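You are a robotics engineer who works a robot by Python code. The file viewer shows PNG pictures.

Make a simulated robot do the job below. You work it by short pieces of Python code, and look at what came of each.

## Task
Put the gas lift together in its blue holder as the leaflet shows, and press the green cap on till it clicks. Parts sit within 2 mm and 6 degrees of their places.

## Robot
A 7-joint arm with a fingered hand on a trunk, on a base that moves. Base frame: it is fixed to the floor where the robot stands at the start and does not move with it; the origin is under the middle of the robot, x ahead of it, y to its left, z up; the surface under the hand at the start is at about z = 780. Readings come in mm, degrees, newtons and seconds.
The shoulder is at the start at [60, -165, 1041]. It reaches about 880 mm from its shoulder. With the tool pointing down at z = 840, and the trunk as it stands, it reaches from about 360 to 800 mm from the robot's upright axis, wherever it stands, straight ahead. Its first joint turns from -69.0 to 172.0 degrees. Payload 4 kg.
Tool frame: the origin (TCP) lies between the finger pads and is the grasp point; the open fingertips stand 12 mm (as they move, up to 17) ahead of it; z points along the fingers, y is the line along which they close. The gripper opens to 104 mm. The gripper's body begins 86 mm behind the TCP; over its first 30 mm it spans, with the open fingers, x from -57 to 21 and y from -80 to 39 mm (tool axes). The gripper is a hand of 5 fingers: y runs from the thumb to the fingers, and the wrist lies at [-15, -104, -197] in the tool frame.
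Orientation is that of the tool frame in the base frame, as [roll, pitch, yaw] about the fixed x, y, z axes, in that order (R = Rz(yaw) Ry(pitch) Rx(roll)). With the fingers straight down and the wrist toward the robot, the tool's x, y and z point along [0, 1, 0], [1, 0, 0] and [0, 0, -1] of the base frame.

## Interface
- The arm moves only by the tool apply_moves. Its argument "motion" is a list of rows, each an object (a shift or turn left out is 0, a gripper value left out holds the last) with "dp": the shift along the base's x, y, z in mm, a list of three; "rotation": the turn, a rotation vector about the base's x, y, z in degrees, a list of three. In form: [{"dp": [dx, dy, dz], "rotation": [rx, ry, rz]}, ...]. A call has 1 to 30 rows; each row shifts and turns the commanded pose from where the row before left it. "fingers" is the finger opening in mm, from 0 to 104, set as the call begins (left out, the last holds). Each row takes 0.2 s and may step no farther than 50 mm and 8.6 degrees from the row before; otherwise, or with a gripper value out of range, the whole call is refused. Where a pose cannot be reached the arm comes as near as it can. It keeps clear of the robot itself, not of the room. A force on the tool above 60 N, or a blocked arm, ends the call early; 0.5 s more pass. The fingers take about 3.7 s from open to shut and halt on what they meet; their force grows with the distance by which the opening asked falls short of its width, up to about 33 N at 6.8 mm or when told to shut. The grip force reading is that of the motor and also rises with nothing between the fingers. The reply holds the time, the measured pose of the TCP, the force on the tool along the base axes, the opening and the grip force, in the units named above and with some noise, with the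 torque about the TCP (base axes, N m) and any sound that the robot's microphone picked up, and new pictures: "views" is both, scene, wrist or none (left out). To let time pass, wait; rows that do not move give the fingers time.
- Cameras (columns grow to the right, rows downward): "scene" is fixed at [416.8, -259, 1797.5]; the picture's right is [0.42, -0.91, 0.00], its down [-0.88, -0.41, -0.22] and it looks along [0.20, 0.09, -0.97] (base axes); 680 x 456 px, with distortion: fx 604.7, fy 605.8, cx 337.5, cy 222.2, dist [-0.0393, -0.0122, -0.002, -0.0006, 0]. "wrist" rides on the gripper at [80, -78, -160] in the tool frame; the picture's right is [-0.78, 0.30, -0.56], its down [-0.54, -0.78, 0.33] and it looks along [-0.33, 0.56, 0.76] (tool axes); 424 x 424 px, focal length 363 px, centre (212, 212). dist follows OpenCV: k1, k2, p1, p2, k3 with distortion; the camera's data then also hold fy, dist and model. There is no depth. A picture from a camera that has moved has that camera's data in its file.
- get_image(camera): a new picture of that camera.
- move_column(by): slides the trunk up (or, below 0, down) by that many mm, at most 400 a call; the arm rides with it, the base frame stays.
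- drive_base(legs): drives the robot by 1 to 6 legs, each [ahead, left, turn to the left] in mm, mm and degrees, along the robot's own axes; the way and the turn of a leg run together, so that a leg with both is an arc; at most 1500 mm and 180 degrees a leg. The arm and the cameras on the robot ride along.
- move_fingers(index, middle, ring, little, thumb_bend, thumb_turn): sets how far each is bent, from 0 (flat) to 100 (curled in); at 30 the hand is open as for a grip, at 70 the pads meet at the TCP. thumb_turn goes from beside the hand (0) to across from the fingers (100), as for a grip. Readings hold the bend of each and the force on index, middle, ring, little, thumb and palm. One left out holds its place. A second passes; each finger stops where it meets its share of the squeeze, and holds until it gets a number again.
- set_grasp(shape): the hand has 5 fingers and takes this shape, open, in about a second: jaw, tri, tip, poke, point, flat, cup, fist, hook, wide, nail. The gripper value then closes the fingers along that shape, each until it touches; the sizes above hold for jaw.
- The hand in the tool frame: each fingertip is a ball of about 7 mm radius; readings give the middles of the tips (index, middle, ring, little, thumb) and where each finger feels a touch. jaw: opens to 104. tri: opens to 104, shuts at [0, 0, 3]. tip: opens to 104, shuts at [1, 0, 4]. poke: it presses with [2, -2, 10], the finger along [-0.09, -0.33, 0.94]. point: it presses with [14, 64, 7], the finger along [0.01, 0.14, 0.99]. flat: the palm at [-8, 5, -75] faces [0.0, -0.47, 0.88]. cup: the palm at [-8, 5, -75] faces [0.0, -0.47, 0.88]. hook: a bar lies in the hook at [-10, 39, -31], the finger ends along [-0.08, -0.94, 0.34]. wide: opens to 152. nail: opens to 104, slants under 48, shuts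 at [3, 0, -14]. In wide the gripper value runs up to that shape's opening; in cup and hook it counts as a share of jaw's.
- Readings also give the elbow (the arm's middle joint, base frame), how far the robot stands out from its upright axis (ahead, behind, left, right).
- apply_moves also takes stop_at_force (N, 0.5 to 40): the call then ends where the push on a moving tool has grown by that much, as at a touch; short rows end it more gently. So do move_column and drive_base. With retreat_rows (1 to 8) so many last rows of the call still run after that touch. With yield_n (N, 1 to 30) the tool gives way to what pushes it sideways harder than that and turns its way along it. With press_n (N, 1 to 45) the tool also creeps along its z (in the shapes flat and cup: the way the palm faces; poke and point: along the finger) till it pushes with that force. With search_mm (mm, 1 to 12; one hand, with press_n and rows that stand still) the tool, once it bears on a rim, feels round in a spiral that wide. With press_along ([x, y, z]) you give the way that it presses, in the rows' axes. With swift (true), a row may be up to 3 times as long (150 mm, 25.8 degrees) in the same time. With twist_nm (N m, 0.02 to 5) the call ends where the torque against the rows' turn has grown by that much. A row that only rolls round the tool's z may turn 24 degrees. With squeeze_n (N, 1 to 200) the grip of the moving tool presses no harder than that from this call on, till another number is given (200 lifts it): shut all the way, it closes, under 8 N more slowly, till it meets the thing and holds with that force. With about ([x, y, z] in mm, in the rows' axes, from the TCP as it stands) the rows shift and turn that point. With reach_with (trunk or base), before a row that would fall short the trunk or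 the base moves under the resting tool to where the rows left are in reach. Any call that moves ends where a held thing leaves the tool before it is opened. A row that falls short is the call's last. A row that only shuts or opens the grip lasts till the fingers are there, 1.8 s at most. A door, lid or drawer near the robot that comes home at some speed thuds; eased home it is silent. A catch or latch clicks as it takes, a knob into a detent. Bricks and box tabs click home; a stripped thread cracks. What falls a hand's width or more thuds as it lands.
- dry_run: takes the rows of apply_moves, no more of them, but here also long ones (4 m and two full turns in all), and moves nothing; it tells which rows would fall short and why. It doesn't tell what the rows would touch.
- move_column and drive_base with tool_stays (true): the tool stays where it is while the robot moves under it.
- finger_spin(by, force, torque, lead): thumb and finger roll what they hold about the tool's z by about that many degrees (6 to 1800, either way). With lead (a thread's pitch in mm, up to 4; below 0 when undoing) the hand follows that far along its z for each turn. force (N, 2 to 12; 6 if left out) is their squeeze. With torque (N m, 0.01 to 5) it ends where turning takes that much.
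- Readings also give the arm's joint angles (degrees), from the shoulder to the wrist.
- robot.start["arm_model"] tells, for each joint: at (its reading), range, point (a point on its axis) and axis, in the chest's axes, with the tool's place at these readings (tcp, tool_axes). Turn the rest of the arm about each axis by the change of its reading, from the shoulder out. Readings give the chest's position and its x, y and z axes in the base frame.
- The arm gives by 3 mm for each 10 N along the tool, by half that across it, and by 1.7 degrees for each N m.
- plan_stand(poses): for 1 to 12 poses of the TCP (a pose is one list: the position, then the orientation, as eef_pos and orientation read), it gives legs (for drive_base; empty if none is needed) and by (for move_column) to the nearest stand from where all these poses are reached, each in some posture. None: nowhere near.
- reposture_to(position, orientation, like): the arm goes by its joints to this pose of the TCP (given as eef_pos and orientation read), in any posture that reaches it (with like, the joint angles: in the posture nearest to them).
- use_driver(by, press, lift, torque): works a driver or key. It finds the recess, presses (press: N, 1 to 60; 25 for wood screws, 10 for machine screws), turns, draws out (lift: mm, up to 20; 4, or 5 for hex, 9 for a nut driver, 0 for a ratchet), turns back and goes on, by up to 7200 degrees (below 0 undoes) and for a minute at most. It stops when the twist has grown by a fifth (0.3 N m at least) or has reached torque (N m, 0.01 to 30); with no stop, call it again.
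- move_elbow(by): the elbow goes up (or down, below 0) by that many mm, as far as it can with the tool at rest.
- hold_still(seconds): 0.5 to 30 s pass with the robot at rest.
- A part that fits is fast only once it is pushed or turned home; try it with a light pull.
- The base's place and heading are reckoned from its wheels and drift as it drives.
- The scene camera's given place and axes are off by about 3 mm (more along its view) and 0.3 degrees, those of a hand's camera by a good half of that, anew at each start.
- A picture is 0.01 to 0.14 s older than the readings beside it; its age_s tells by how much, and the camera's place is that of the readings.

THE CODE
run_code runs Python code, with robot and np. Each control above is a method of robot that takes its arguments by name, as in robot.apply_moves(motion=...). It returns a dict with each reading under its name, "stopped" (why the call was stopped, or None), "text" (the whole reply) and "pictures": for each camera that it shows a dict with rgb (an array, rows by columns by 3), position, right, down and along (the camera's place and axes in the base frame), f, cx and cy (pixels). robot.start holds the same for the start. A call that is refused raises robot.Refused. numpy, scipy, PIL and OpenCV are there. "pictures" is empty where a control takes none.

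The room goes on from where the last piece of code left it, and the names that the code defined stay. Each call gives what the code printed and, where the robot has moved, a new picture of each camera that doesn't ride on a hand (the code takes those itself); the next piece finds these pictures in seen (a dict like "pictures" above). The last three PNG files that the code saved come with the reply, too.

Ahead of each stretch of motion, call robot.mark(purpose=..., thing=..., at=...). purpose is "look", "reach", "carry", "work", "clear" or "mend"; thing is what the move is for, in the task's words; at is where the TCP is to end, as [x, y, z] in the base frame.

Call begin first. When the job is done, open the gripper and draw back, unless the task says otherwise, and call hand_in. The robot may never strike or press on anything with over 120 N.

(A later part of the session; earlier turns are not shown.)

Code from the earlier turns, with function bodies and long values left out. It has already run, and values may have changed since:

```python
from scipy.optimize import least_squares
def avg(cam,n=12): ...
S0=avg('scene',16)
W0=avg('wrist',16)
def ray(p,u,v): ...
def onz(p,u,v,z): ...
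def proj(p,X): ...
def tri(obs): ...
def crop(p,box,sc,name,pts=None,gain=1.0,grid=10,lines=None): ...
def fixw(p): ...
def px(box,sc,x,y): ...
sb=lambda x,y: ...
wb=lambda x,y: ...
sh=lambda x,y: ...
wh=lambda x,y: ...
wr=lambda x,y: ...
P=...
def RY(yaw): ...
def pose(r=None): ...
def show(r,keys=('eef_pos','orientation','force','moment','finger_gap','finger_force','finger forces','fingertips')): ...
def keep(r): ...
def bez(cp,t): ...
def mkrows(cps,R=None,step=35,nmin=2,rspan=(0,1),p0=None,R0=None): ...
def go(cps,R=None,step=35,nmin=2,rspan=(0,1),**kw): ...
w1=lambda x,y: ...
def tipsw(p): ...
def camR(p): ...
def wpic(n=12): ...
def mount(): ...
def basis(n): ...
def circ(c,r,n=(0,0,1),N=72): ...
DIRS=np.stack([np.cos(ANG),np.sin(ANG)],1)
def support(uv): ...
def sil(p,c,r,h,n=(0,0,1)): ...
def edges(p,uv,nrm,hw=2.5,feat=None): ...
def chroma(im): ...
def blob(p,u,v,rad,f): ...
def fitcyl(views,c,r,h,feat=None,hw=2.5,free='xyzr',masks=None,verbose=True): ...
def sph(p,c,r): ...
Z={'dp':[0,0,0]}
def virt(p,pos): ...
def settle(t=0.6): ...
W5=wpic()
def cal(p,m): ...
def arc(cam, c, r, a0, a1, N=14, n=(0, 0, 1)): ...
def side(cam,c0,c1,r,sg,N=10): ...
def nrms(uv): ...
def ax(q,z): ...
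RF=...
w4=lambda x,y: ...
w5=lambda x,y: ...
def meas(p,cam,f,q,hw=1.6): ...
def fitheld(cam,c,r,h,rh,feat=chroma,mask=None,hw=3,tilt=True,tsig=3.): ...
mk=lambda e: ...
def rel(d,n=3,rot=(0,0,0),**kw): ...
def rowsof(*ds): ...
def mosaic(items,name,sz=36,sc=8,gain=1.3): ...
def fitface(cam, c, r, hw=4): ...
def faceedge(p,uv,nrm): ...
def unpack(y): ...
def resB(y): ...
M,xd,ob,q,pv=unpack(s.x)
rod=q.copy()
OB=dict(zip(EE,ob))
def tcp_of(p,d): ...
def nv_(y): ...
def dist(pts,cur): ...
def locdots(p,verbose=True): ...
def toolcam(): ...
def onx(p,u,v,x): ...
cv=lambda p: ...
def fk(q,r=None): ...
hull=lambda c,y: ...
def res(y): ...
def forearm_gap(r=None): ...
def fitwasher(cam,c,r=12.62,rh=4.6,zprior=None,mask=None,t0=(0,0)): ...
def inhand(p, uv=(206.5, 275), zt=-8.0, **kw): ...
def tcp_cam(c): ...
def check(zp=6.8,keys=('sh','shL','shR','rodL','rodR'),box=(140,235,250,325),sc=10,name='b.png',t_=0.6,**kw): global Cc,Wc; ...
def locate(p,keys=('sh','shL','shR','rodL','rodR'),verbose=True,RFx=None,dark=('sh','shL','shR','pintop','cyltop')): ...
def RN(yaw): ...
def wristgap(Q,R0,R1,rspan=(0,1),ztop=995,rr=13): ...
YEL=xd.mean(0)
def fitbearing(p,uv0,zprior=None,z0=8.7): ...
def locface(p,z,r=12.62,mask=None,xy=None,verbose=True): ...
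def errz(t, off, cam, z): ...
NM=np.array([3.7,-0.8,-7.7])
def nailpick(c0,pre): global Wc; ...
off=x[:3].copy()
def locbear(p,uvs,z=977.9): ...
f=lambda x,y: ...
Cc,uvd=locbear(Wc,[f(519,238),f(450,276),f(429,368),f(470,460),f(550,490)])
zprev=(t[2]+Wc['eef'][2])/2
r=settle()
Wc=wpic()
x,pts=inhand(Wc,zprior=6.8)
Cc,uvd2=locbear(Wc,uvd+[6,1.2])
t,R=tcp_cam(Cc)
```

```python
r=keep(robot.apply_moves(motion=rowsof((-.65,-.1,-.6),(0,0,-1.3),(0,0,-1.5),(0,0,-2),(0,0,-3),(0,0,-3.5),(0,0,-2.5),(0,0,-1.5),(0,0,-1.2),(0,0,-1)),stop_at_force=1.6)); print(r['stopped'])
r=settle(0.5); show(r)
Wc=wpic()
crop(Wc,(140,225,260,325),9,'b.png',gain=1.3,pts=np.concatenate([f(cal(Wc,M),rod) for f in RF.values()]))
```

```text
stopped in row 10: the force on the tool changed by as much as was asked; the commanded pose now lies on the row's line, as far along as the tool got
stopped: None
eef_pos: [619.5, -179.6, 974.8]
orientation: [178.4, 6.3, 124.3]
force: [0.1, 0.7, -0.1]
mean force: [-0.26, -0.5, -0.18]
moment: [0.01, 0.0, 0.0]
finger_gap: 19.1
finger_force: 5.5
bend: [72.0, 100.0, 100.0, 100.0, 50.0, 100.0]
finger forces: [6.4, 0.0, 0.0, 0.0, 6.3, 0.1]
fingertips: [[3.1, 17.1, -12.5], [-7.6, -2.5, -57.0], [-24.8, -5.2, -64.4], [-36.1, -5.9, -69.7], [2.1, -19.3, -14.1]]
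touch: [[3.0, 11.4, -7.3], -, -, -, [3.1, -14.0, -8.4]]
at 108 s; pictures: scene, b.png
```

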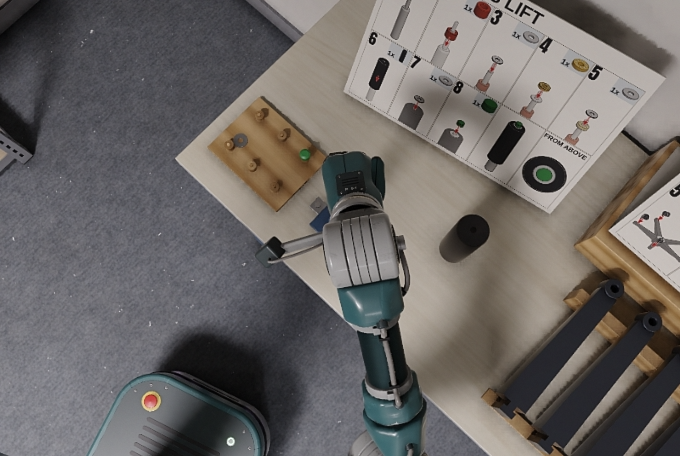

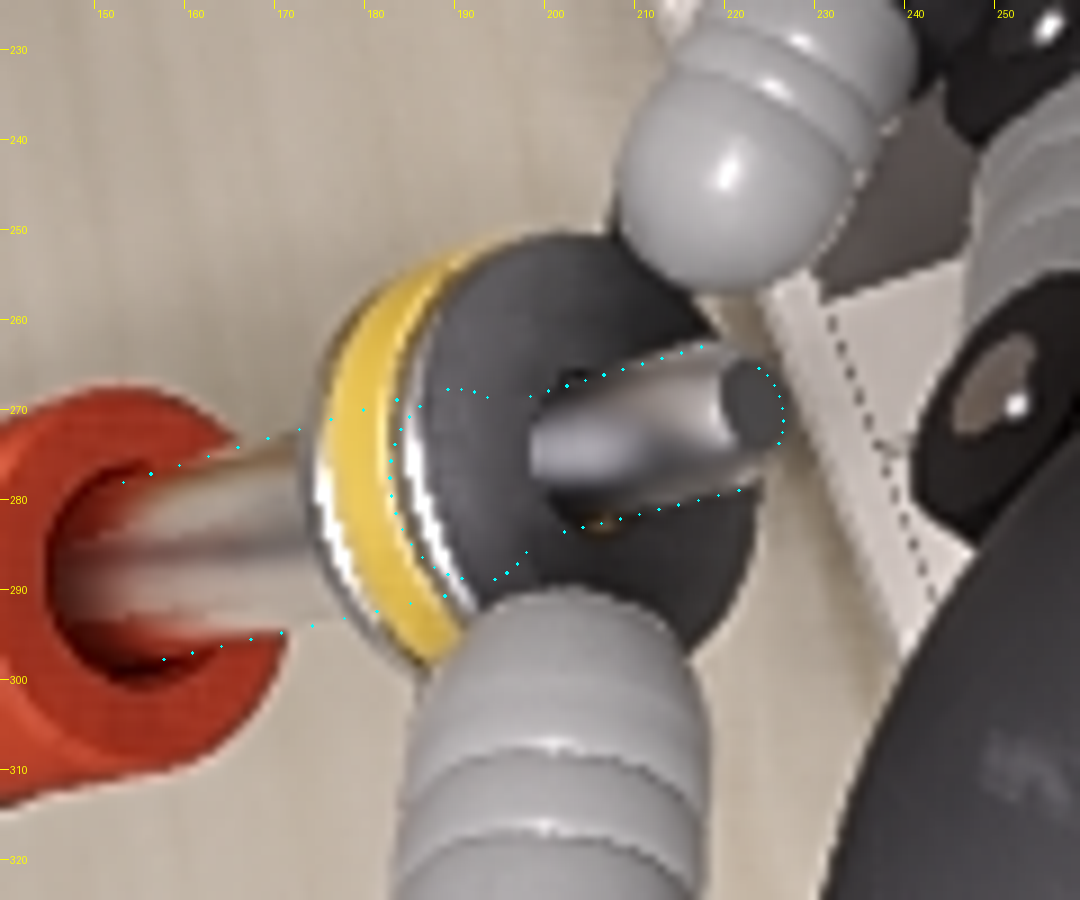

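```python
kn=[(OB['wA'][:3],P['wA'][0]),(OB['wB'][:3],P['wB'][0]),(OB['red'][:3],P['red'][0]),(YEL,P['yel'][0]),(OB['green'][:3],P['green'][0]),(OB['wC'][:3],sb(258,490)),(ax(rod,rod[3]),P['shoulder'][0]),(ax(rod,rod[4]),sh(301,197))]
g=lambda x,y:px((0,0),2.5,x,y)
for k,a in (('bolt1',g(216,678)),('bolt2',g(207,968)),('hc1',g(290,709)),('hc2',g(290,923)),('hc3',g(111,943))):
    X,e=tri([(cv(W0),*P[k][1]),(cv(W5),*a)]); print(k,X,e); kn.append((X,P[k][0]))
s=least_squares(lambda d:np.r_[np.concatenate([proj(cal(S0,d),X)[0]-u for X,u in kn]),d[:3]/[3,3,6]*.4,d[3:]/.3*.4],np.zeros(6)); MS=s.x; print(MS,s.fun)
SC=cal(S0,MS)
c=onz(SC,*sh(1213,349),930); x=np.r_[c,25.]
for it in range(3):
    e,gg,ok=edges(SC,sil(SC,x[:3],x[3],x[2]-779.3),DIRS,2.5)
    s=least_squares(lambda y:((sil(SC,y[:3],y[3],y[2]-779.3)-e)*DIRS).sum(1)[ok],x,loss='cauchy',f_scale=.3); x=s.x
print('tube',x,np.median(abs(s.fun))); TUBE=x.copy()
p,R0=pose(); Rn=RY(114); rv=(Rn*R0.inv()).as_rotvec(degrees=True)
pts=[p+[0,0,40],np.r_[TUBE[:2],975],np.r_[TUBE[:2],908],np.r_[TUBE[:2],1000],[640,-280,1110],[616,-176,1140],[616,-176,960]]
rows=[];cur=p
for i,q in enumerate(pts): rows.append({'dp':[float(v) for v in np.array(q)-cur],'rotation':[float(v) for v in rv*(i==1)]}); cur=np.array(q,float)
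print(robot.dry_run(motion=rows)['text'])
```

```text
bolt1 [ 634.85 -122.23  783.6 ] [array([-0. , -0.2]), array([-0.1,  0.1])]
bolt2 [ 599.96 -230.71  783.05] [array([-0., -0.]), array([-0.,  0.])]
hc1 [ 662.24 -144.67  783.69] [array([-0. , -0.2]), array([-0.1,  0.2])]
hc2 [ 635.98 -228.83  782.34] [array([0.1, 0.2]), array([ 0.1, -0.2])]
hc3 [ 570.14 -207.07  784.21] [array([0.1, 0.2]), array([ 0.2, -0.3])]
[ 0.27  5.4  10.41 -0.14  0.12 -0.08] [-0.02  0.13 -0.13  0.21  0.08 -0.08 -0.02  0.28  0.12  0.07  0.16 -0.1  -0.02  0.39 -0.01  0.46  0.1  -0.88  0.6  -0.2  -0.38 -0.1  -0.06  0.03
 -0.42 -0.2   0.04  0.72  0.69 -0.18  0.16 -0.11]
tube [ 663.63 -362.76  927.38   24.5 ] 0.09760434705066684
every row is in reach
fingertips at the last pose, as now bent (base frame): [[631.0, -166.0, 972.0], [617.0, -185.0, 1016.0], [622.0, -201.0, 1023.0], [626.0, -212.0, 1027.0], [598.0, -182.0, 973.0]]
at 108 s; pictures: scene
```

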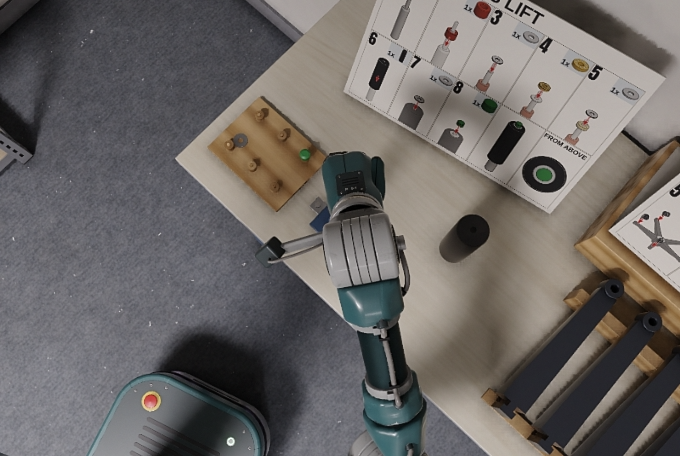

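```python
robot.mark(purpose='clear',thing='washer',at=[620,-180,1003])
r=keep(robot.apply_moves(motion=[Z],fingers=36))
p,R0=pose(); Rn=RY(114)
r=keep(robot.apply_moves(motion=rowsof((0,0,6),(0,0,11),(0,0,13))))
robot.mark(purpose='reach',thing='black tube',at=[663.6,-363,908])
p,_=pose()
r=go([p+[5,-20,25],[TUBE[0],TUBE[1]-.5,1030],[TUBE[0],TUBE[1]-.5,958]],Rn,step=40,fingers=90,rspan=(0.1,0.9))
r=keep(robot.set_grasp(shape='tri'))
r=settle(0.5); show(r)
W28=wpic(); C28=cal(W28,M)
crop(W28,(0,0,424,424),2.5,'b.png',gain=1.3,grid=20,pts=np.r_[sil(C28,TUBE[:3],25,148),proj(C28,circ(TUBE[:3],25,N=40))])
```

```text
stopped: None
eef_pos: [663.2, -362.7, 958.7]
orientation: [-179.9, -0.2, 113.7]
force: [-0.7, 0.5, 0.8]
mean force: [0.15, -0.01, -0.18]
moment: [0.02, 0.01, 0.02]
finger_gap: 96.4
finger_force: 0.0
bend: [31.0, 30.0, 95.0, 96.0, 33.0, 98.0]
finger forces: [0.0, 0.0, 0.1, 0.1, 0.1, 0.1]
fingertips: [[8.8, 59.6, 3.6], [-9.2, 59.2, 4.4], [-25.1, -6.8, -55.1], [-36.0, -7.8, -61.0], [0.2, -59.5, 2.4]]
at 114 s; pictures: scene, b.png
```

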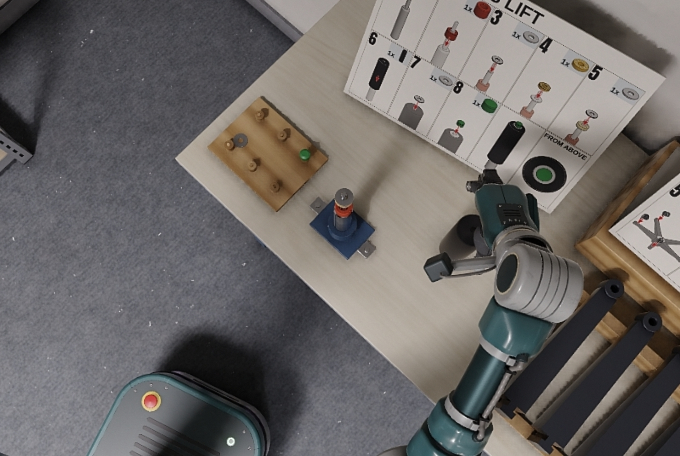

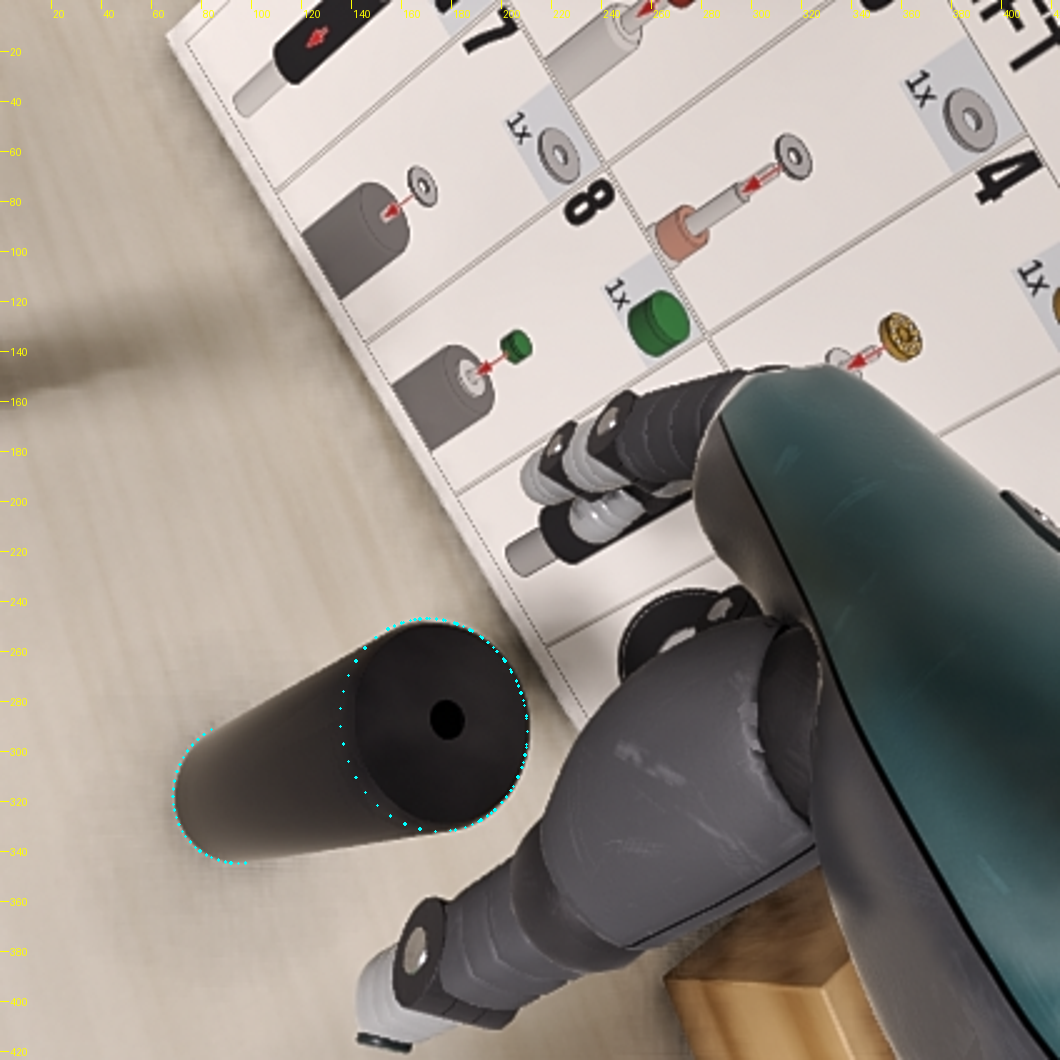

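```python
def side3(cam,c,n,s0,s1,r0,r1,sg,N=14):
    d=cam['position']-c; d=d-(d@n)*n; L=np.linalg.norm(d); d/=L; e=np.cross(n,d); t=sg*np.arccos(r0/L)
    return proj(cam,c-np.outer(np.linspace(s0,s1,N),n)+np.outer(np.linspace(r0,r1,N),(np.cos(t)*d+np.sin(t)*e)))
def nq(q): n=np.array([np.tan(np.radians(q[3])),np.tan(np.radians(q[4])),1]); return n/np.linalg.norm(n)
# q: top centre, tilts, r, H, rhole, rface, rbottom
TF={'L':lambda c,q:side3(c,q[:3],nq(q),45,140,q[5],q[5],1),'R':lambda c,q:side3(c,q[:3],nq(q),45,140,q[5],q[5],-1),
    'bot':lambda c,q:arc(c,q[:3]-q[6]*nq(q),q[9],-70,70,20,nq(q)),'hole':lambda c,q:arc(c,q[:3],q[7],0,350,24,nq(q)),
    'far':lambda c,q:arc(c,q[:3],q[8],150,210,10,nq(q))}
def fittube(cam,q,keys,free,prior=None,hw0=3.5):
    q=np.array(q,float)
    for it in range(4):
        mm=[(k,*meas(cam,cam,TF[k],q,hw0 if it<2 else 1.5)) for k in keys]
        def res(y):
            z=q.copy(); z[free]=y; o=np.concatenate([((TF[k](cam,z)-e)*n).sum(1)[ok] for k,e,n,ok in mm]); o=o/(1+(o/0.4)**2)**0.3
            return o if prior is None else np.r_[o,prior(z)]
        s=least_squares(res,q[free]); q[free]=s.x
    print('tube',q,np.median(abs(s.fun)).round(2)); return q
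q0=np.r_[onz(C28,178.5,287.3,929.5),0,0,24.8,150,4.5,23,24.8]
tq=fittube(C28,q0,list(TF),[0,1,2,5,6,7,8,9],lambda z:[(z[2]-z[6]-779.3)*3,(z[9]-z[5])*3])
crop(W28,(60,235,230,355),7,'a.png',gain=2,pts=np.concatenate([f(C28,tq) for f in TF.values()]))
t,R=tcp_cam(C28); tg=tq[:3]-R.apply([1.2,0,0])-[0,0,20]; print(t,tg)
assert np.linalg.norm(tg[:2]-t[:2])<4
rows,Q=mkrows([[tg[0],tg[1],945],tg],None,step=14,p0=t)
r=keep(robot.apply_moves(motion=rows,fingers=66)); print(r['stopped'])
r=keep(robot.apply_moves(motion=[Z],fingers=0,squeeze_n=20))
r=settle(); show(r)
W29=wpic(); C29=cal(W29,M)
crop(W29,(60,200,290,380),5,'b.png',gain=1.6,pts=np.concatenate([f(C29,tq) for f in TF.values()]))
```

```text
tube [ 663.58 -363.08  930.92    0.      0.     24.62  151.62    4.62   23.32   24.58] 0.1
[ 664.01 -363.85  958.98] [ 664.06 -364.18  910.91]
None
stopped: None
eef_pos: [663.1, -363.6, 910.9]
orientation: [-179.9, -0.2, 113.9]
force: [0.3, 0.5, 0.2]
mean force: [0.43, 0.64, 0.14]
moment: [0.0, -0.01, -0.02]
finger_gap: 39.9
finger_force: 13.7
bend: [55.0, 55.0, 100.0, 100.0, 55.0, 100.0]
finger forces: [7.1, 7.1, 0.0, 0.1, 13.3, 0.1]
fingertips: [[9.0, 26.6, 3.9], [-9.0, 27.4, 4.1], [-24.9, -5.9, -64.4], [-36.7, -6.3, -69.8], [0.4, -30.9, 2.8]]
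touch: [[7.9, 23.7, 3.5], [-8.2, 23.6, 4.1], -, -, [-0.8, -25.1, 3.0]]
at 120 s; pictures: scene, a.png, b.png
```

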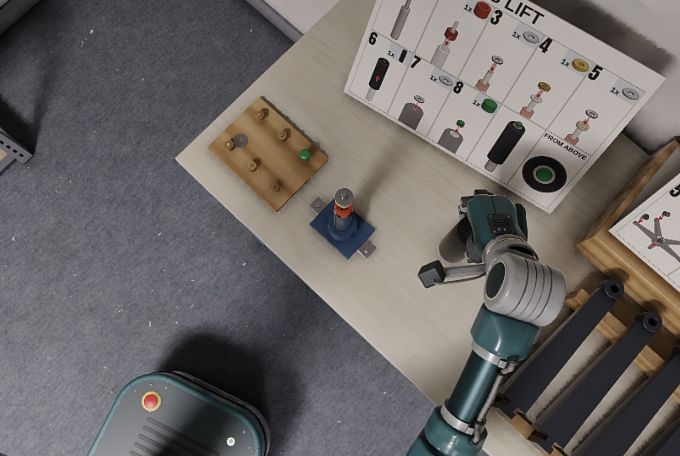

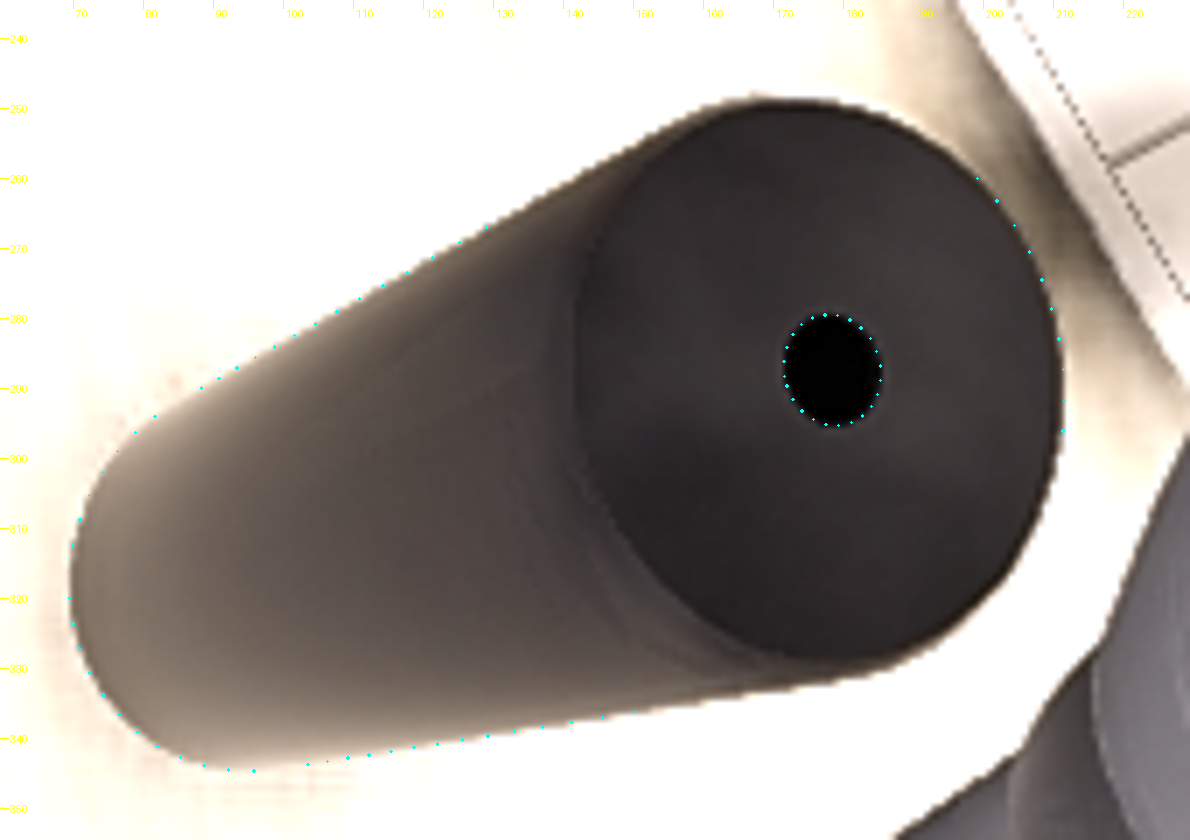

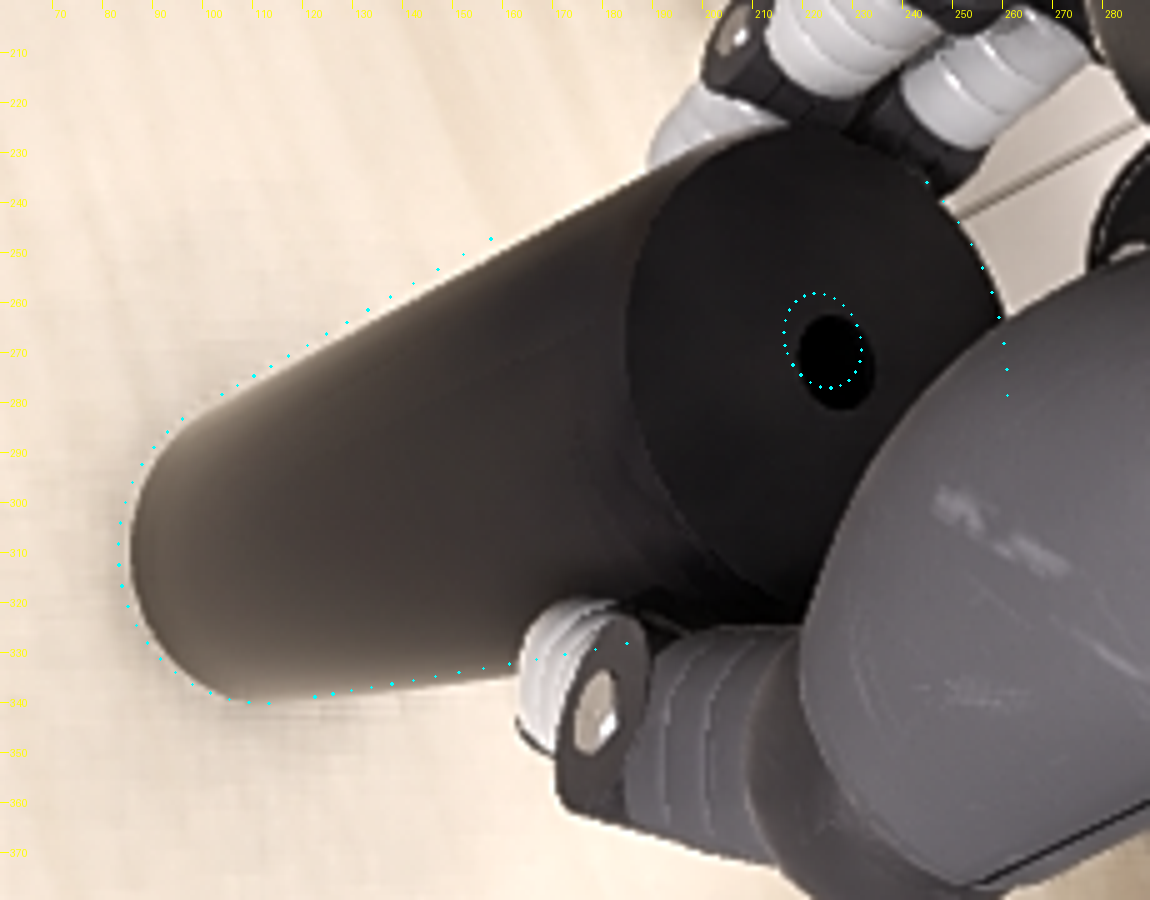

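```python
TF['L']=lambda c,q:side3(c,q[:3],nq(q),42,140,q[5],q[5],-1); TF['R']=lambda c,q:side3(c,q[:3],nq(q),80,140,q[5],q[5],1)
TF['near']=lambda c,q:arc(c,q[:3],q[8],-70,30,14,nq(q))
qq=fittube(C28,tq,['near'],[8]); RNEAR=qq[8]
def handcam(p):
    tc=toolcam(); R=p['R']; c=dict(tc); c['rgb']=p['rgb']
    for k in ('position','right','down','along'): c[k]=R.apply(tc[k])
    return c
def tubeinhand(p,q=None,zp=20.3):
    c=handcam(p)
    if q is None:
        q=tq.copy(); q[8]=RNEAR; q[:3]=onz(c,*blob(p,226.5,272,13,lambda c:-c.sum(1)),zp)
    q=fittube(c,q,['L','R','bot','hole'],[0,1,2,3,4],(lambda z:[(z[2]-zp)*2]) if zp else None,hw0=5); return q,np.concatenate([f(c,q) for f in TF.values()])
tubeinhand(W29)
robot.mark(purpose='carry',thing='black tube',at=[616,-176,965])
r=keep(robot.apply_moves(motion=rowsof((0,0,4),(0,0,9),(0,0,10),(0,0,7)))); show(r)
W30=wpic(); q,pts=tubeinhand(W30)
crop(W30,(60,200,290,380),5,'b.png',gain=1.6,pts=pts)
```

```text
tube [ 663.58 -363.08  930.92    0.      0.     24.62  151.62    4.62   23.43   24.58] 0.2
tube [ -1.     0.09  20.41  -0.51  -0.48  24.62 151.62   4.62  23.43  24.58] 0.1
stopped: None
eef_pos: [663.6, -364.9, 940.5]
orientation: [-179.7, -0.2, 113.7]
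force: [0.5, 1.0, -3.7]
moment: [0.0, 0.04, -0.03]
finger_gap: 39.1
finger_force: 19.9
bend: [55.0, 55.0, 100.0, 100.0, 55.0, 100.0]
finger forces: [10.0, 9.6, 0.0, 0.1, 18.9, 0.1]
fingertips: [[9.0, 26.6, 3.9], [-9.0, 27.4, 4.1], [-24.5, -3.5, -65.5], [-36.7, -6.3, -69.8], [0.4, -30.9, 2.8]]
touch: [[7.1, 22.4, 4.1], [-8.4, 23.5, 3.7], -, -, [-1.9, -24.8, 3.1]]
joints allow a turn about the tool's z of: [140.0, -40.0]
tube [ -1.12   0.02  20.41  -0.18  -0.3   24.62 151.62   4.62  23.43  24.58] 0.1
at 122 s; pictures: scene, b.png
```

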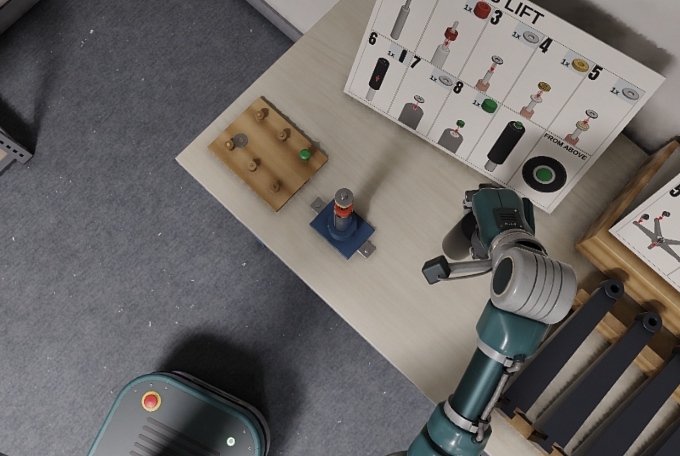

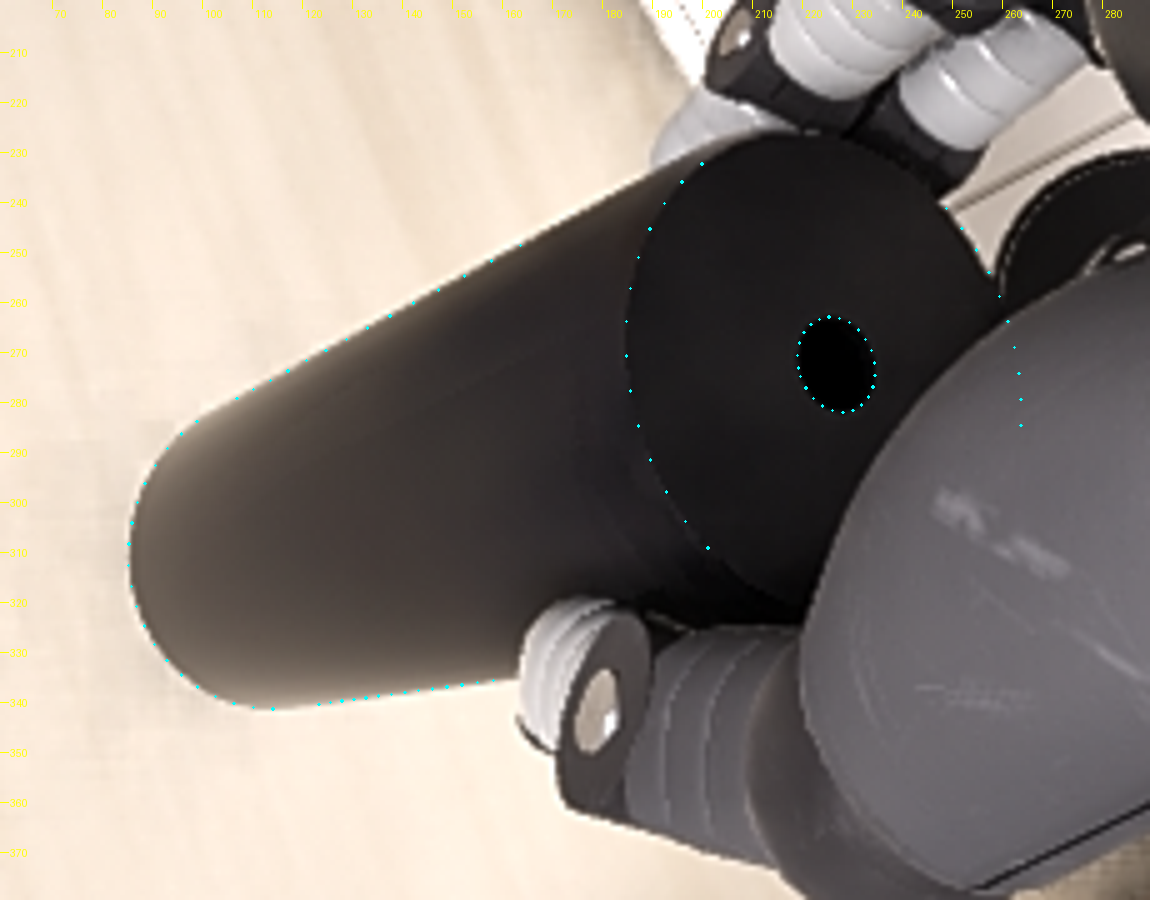

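```python
bot=q[:3]-q[6]*nq(q); tg=np.r_[rod[:2]-bot[:2],1135]; print(bot,tg)
rows,Q=mkrows([[655,-350,1090],[622,-260,1160],[tg[0],tg[1],1160],tg],None,step=32)
gap=[max(np.linalg.norm(a[:2]-rod[:2])-38,a[2]-131-995) for a in Q]; print(np.round(gap))
dr=robot.dry_run(motion=rows)['text']; print(dr[:200])
assert dr.startswith('every') and min(gap)>8
r=keep(robot.apply_moves(motion=rows)); print(r['stopped'])
r=settle(0.8); show(r); print(r['joint angles'])
W31=wpic(); q,pts=tubeinhand(W31); c=cal(W31,M); t,R=tcp_cam(c); print(t,'bottom',t+q[:3]-q[6]*nq(q)-rod[:3])
crop(W31,(20,250,180,370),7,'b.png',gain=1.3,pts=np.concatenate([pts,sil(c,ax(rod,930.2),13,16),RF['cylL'](c,rod),RF['cylR'](c,rod),sil(c,ax(rod,979.5),13,10.7)]))
S2=avg('scene',12); sc=cal(S2,MS); qw=q.copy(); qw[:3]+=t
crop(S2,(305,150,385,250),10,'a.png',gain=1.4,pts=TF['bot'](sc,qw))
```

```text
[  -0.64    0.83 -131.2 ] [ 616.86 -177.24 1135.  ]
[156. 155. 152. 148. 141. 130. 115.  97.  76.  52.  27.  20.  22.  17.   9.]
every row is in reach
fingertips at the last pose, as now bent (base frame): [[637.0, -157.0, 1131.0], [644.0, -173.0, 1131.0], [623.0, -201.0, 1200.0], [626.0, -212.0, 1205.0], [589.0, -188.0, 1132.0
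None
stopped: None
eef_pos: [617.0, -176.9, 1134.5]
orientation: [-179.8, -0.2, 113.7]
force: [-0.2, 0.1, -4.6]
mean force: [-0.11, -0.04, -3.81]
moment: [0.01, 0.02, -0.02]
finger_gap: 39.1
finger_force: 19.9
bend: [55.0, 55.0, 100.0, 100.0, 55.0, 100.0]
finger forces: [9.9, 9.6, 0.0, 0.1, 18.8, 0.1]
fingertips: [[8.4, 26.2, 3.6], [-9.0, 27.4, 4.1], [-24.5, -3.5, -65.5], [-36.7, -6.3, -69.8], [0.4, -30.9, 2.8]]
touch: [[6.4, 22.4, 4.3], [-8.3, 21.7, 3.7], -, -, [-1.6, -25.0, 3.0]]
[97.2, 33.9, -43.8, 74.1, 71.3, -103.5, 9.6]
tube [ -1.19   0.01  20.43  -0.38  -0.25  24.62 151.62   4.62  23.43  24.58] 0.11
[ 616.58 -177.62 1134.42] bottom [ 0.17 -0.54  9.52]
at 126 s; pictures: scene, b.png, a.png
```

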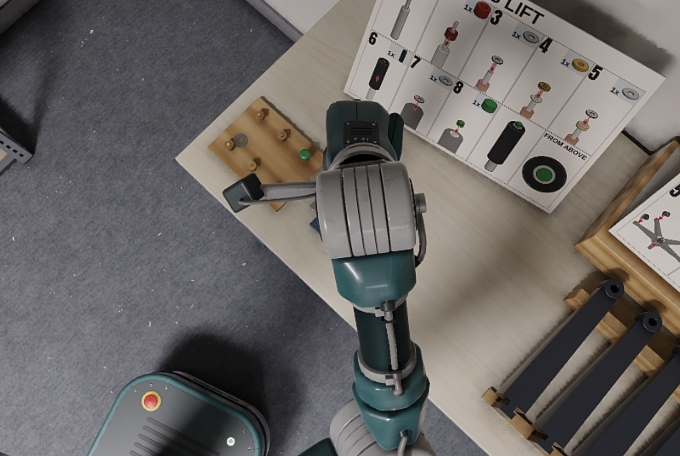

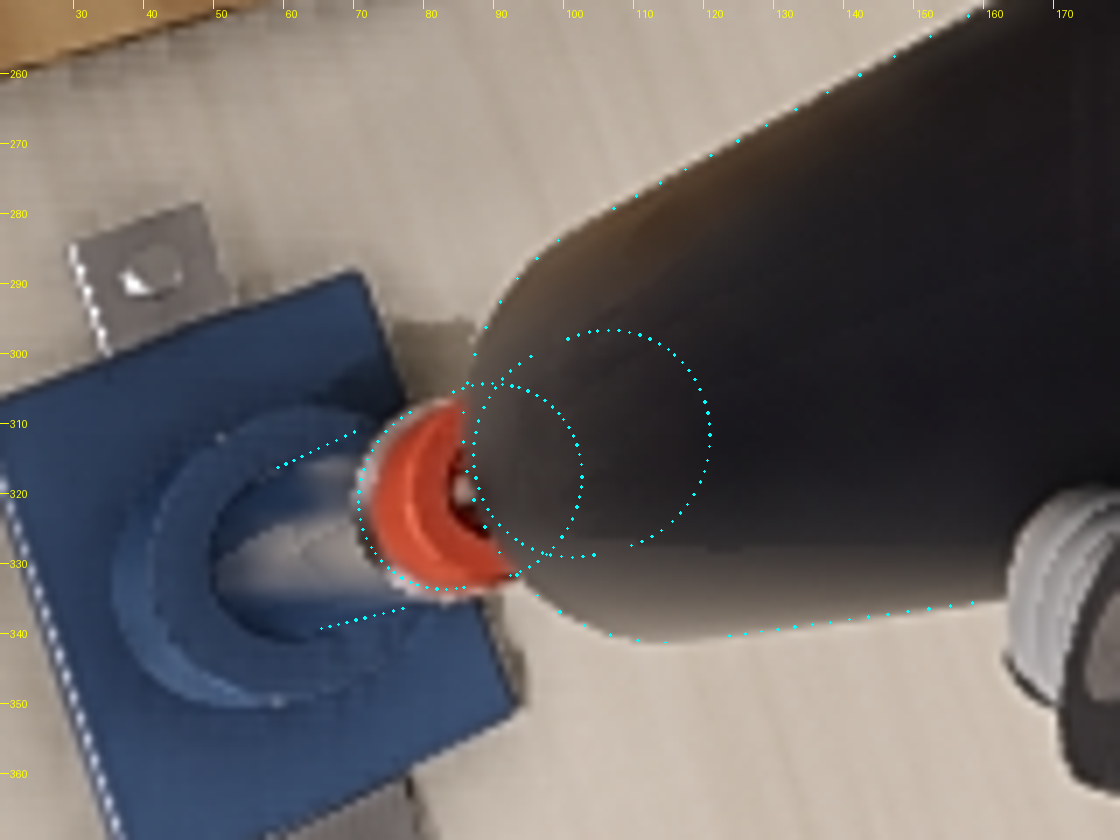

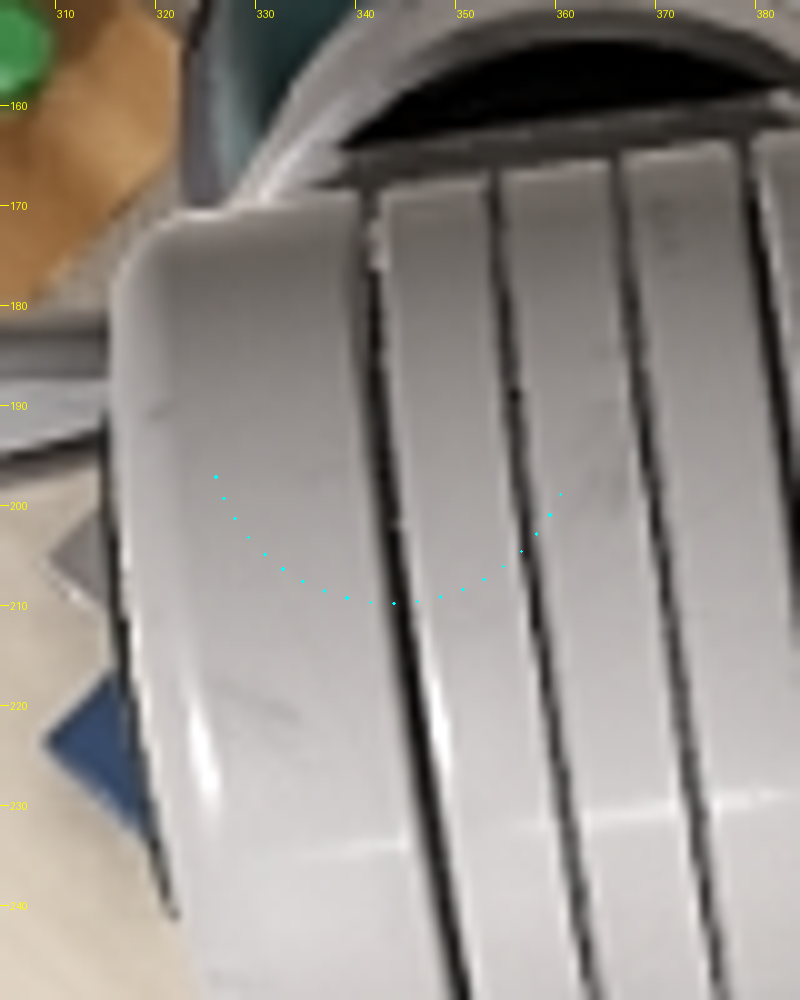

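```python
ds=[(.4,.2,-6),(0,0,-8),(0,0,-5),(0,0,-4),(0,0,-5),(0,0,-10)]+[(.1,.06,-13)]*8+[(0,0,-7),(0,0,-4)]
r=keep(robot.apply_moves(motion=rowsof(*ds),stop_at_force=3)); print(r['stopped'])
r=settle(0.6); show(r)
W32=wpic(); q,pts=tubeinhand(W32); c=cal(W32,M); t,R=tcp_cam(c); print(t,'top',t+q[:3]-rod[:3],'bottom',t+q[:3]-q[6]*nq(q)-rod[:3])
crop(W32,(40,200,290,380),5,'b.png',gain=1.8,pts=np.r_[pts,RF['pintop'](c,rod)])
```

```text
None
stopped: None
eef_pos: [617.2, -175.3, 981.9]
orientation: [-179.8, -0.2, 113.8]
force: [-0.2, 0.1, -4.3]
mean force: [0.06, -0.44, -4.0]
moment: [-0.03, 0.02, 0.01]
finger_gap: 39.1
finger_force: 20.2
bend: [55.0, 55.0, 100.0, 100.0, 55.0, 100.0]
finger forces: [9.8, 9.9, 0.0, 0.1, 18.9, 0.0]
fingertips: [[8.4, 26.2, 3.6], [-9.0, 27.4, 4.1], [-24.5, -3.5, -65.5], [-36.7, -6.3, -69.8], [0.4, -30.9, 2.8]]
touch: [[7.7, 21.3, 4.3], [-8.3, 22.1, 3.9], -, -, [-1.2, -25.8, 2.1]]
tube [ -1.25   0.24  20.45  -0.41   0.26  24.62 151.62   4.62  23.43  24.58] 0.19
[ 616.55 -175.43  982.26] top [-0.91  1.23  9.  ] bottom [   0.16    0.53 -142.62]
at 133 s; pictures: scene, b.png
```

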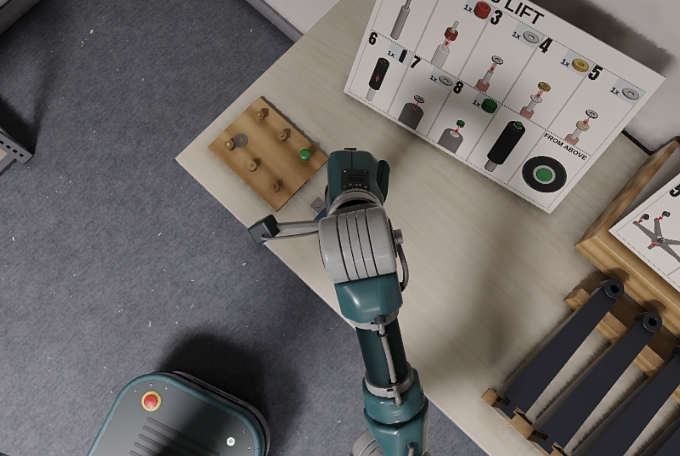

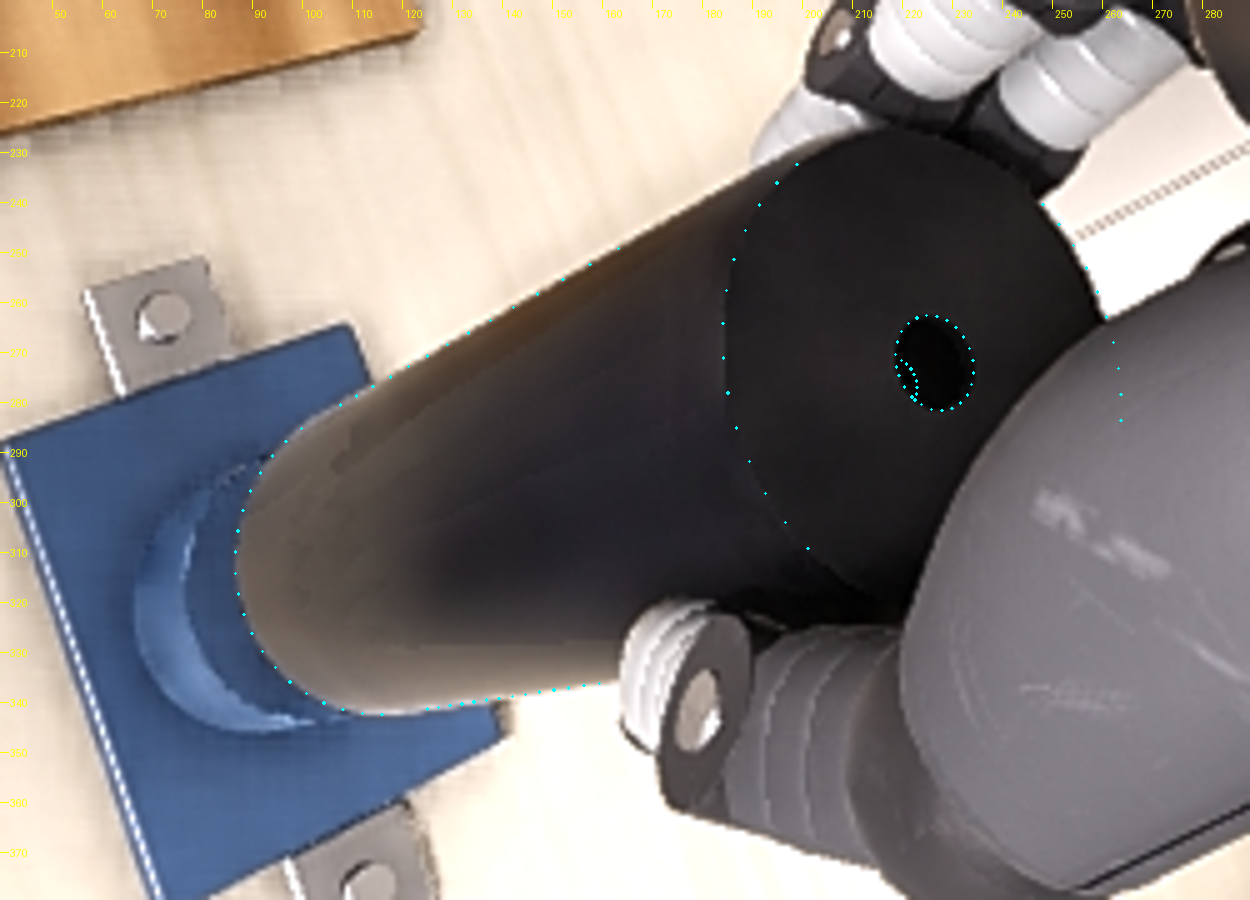

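```python
ds=[(.6,-.9,-2),(0,0,-2),(0,0,-2),(0,0,-2),(0,0,-3),(0,0,-3),(0,0,-2),(0,0,-2),(0,0,-2),(0,0,-1.5),(0,0,-1.5)]
r=keep(robot.apply_moves(motion=rowsof(*ds),stop_at_force=5.5)); print(r['stopped'])
r=settle(0.5); show(r)
W33=wpic(); c=cal(W33,M); t,R=tcp_cam(c); print(t,'top',t+q[:3]-rod[:3])
crop(W33,(40,200,290,380),5,'b.png',gain=1.8,pts=np.r_[RF['pinL'](c,rod),RF['pinR'](c,rod),RF['pintop'](c,rod)])
```

```text
None
stopped: None
eef_pos: [617.4, -175.9, 961.8]
orientation: [-179.8, -0.2, 113.7]
force: [0.4, -0.2, 2.2]
mean force: [0.11, -0.44, 2.23]
moment: [0.03, 0.05, -0.03]
finger_gap: 38.9
finger_force: 20.0
bend: [55.0, 55.0, 100.0, 100.0, 55.0, 100.0]
finger forces: [9.8, 10.3, 0.0, 0.1, 19.3, 0.1]
fingertips: [[7.6, 26.9, 3.7], [-9.0, 27.4, 4.1], [-24.5, -3.5, -65.5], [-36.7, -6.3, -69.8], [1.5, -30.1, 3.6]]
touch: [[6.6, 23.2, 4.1], [-7.1, 23.2, 3.8], -, -, [-1.4, -25.1, 3.3]]
[ 618.23 -175.31  962.53] top [  0.77   1.35 -10.74]
at 136 s; pictures: scene, b.png
```

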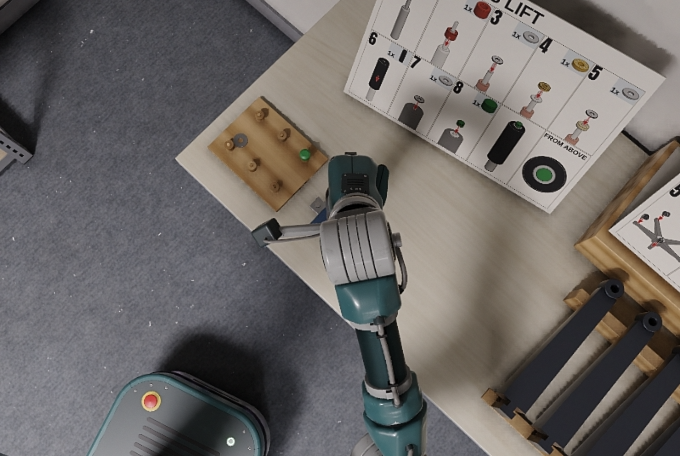

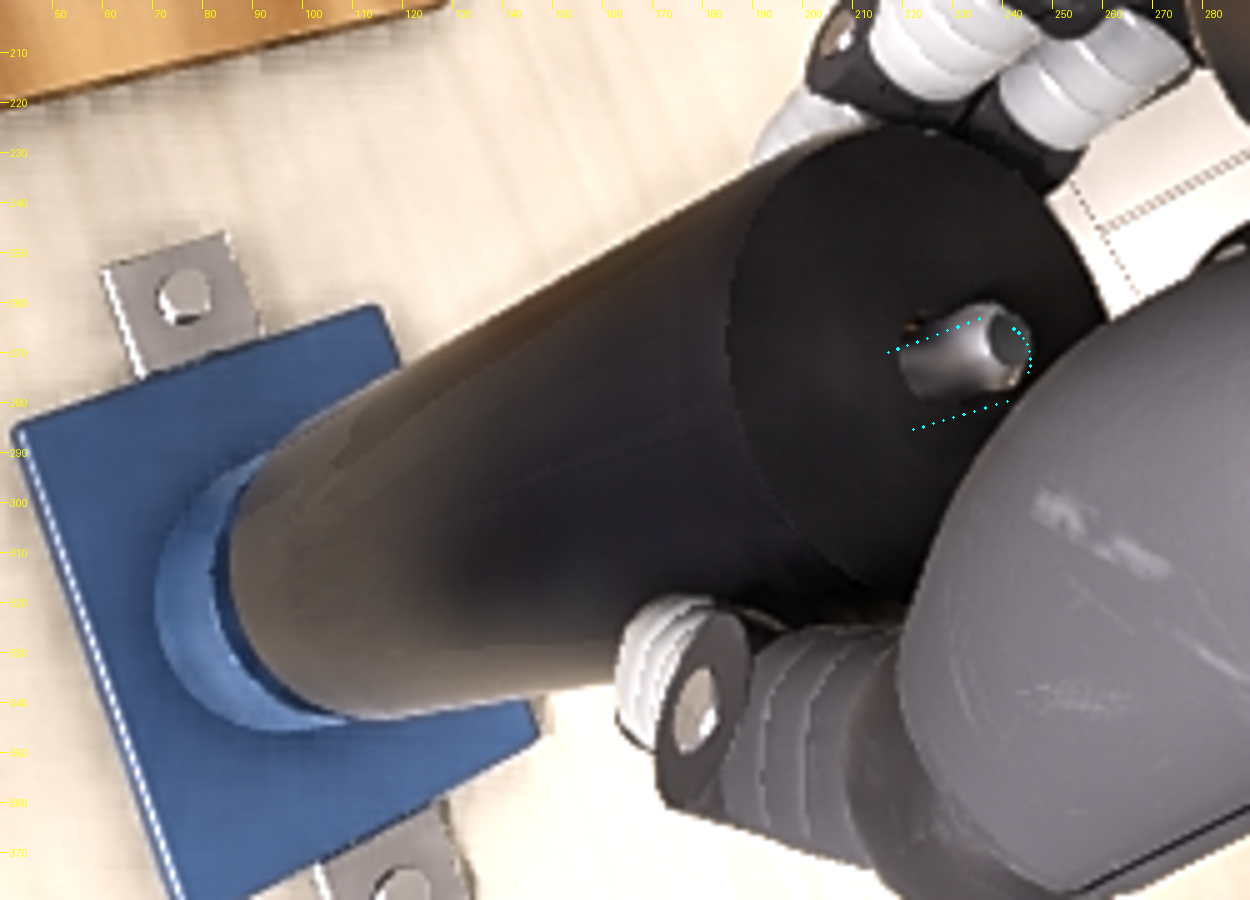

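```python
robot.mark(purpose='clear',thing='black tube',at=[617,-176,1018])
r=keep(robot.apply_moves(motion=[Z],fingers=68))
r=keep(robot.apply_moves(motion=rowsof((0,0,8),(0,0,17),(0,0,19),(0,0,12)),fingers=90))
r=keep(robot.set_grasp(shape='nail'))
W34=wpic(); c=cal(W34,M)
crop(W34,(60,230,240,370),6,'a.png',gain=1.8,pts=np.r_[RF['pinL'](c,rod),RF['pinR'](c,rod),RF['pintop'](c,rod)])
p,R0=pose(); wC=np.array([680.3,49.25,789.2]); Rn=RN(114); tg=wC-Rn.apply(NM)+[0,0,22]; print(tg)
robot.mark(purpose='reach',thing='washer',at=[float(tg[0]),float(tg[1]),782])
rows,Q=mkrows([p+[10,60,15],[tg[0],tg[1],1000],[tg[0],tg[1],880],tg],Rn,step=36); g=wristgap(Q,R0,Rn,rr=25); print(g); assert g.min()>15
r=keep(robot.apply_moves(motion=rows,fingers=36,squeeze_n=5)); print(r['stopped'])
r=settle(0.7); show(r)
W35=wpic(); C35=cal(W35,M); t,R=tcp_cam(C35)
cw,_,m=fitface(C35,wC,12.62,3); print(cw,m,t,'in tool',R.inv().apply(cw[:3]-t))
crop(W35,(0,0,424,424),2.5,'b.png',gain=1.3,grid=20,pts=sil(C35,cw[:3],cw[3],0))
```

```text
[682.7   46.27 803.52]
[ 41.  41.  41.  43.  50.  65.  86.  93. 102. 111. 115. 106. 100.  98.  97.]
None
stopped: None
eef_pos: [683.0, 46.3, 803.0]
orientation: [178.6, -0.2, 113.9]
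force: [0.0, -0.1, 0.5]
mean force: [0.1, -0.02, -0.09]
moment: [0.0, 0.03, -0.01]
finger_gap: 35.9
finger_force: 0.1
bend: [68.0, 93.0, 95.0, 96.0, 47.0, 100.0]
finger forces: [0.0, 0.0, 0.0, 0.0, 0.1, 0.0]
fingertips: [[2.2, 25.1, -14.0], [-7.7, -4.4, -46.6], [-24.8, -6.2, -56.1], [-36.1, -8.1, -62.3], [1.2, -25.3, -14.9]]
[680.38  49.83 789.2   12.5 ] 0.2002589043003956 [684.5   46.31 801.7 ] in tool [ 4.86 -2.63 12.45]
at 145 s; pictures: scene, a.png, b.png
```

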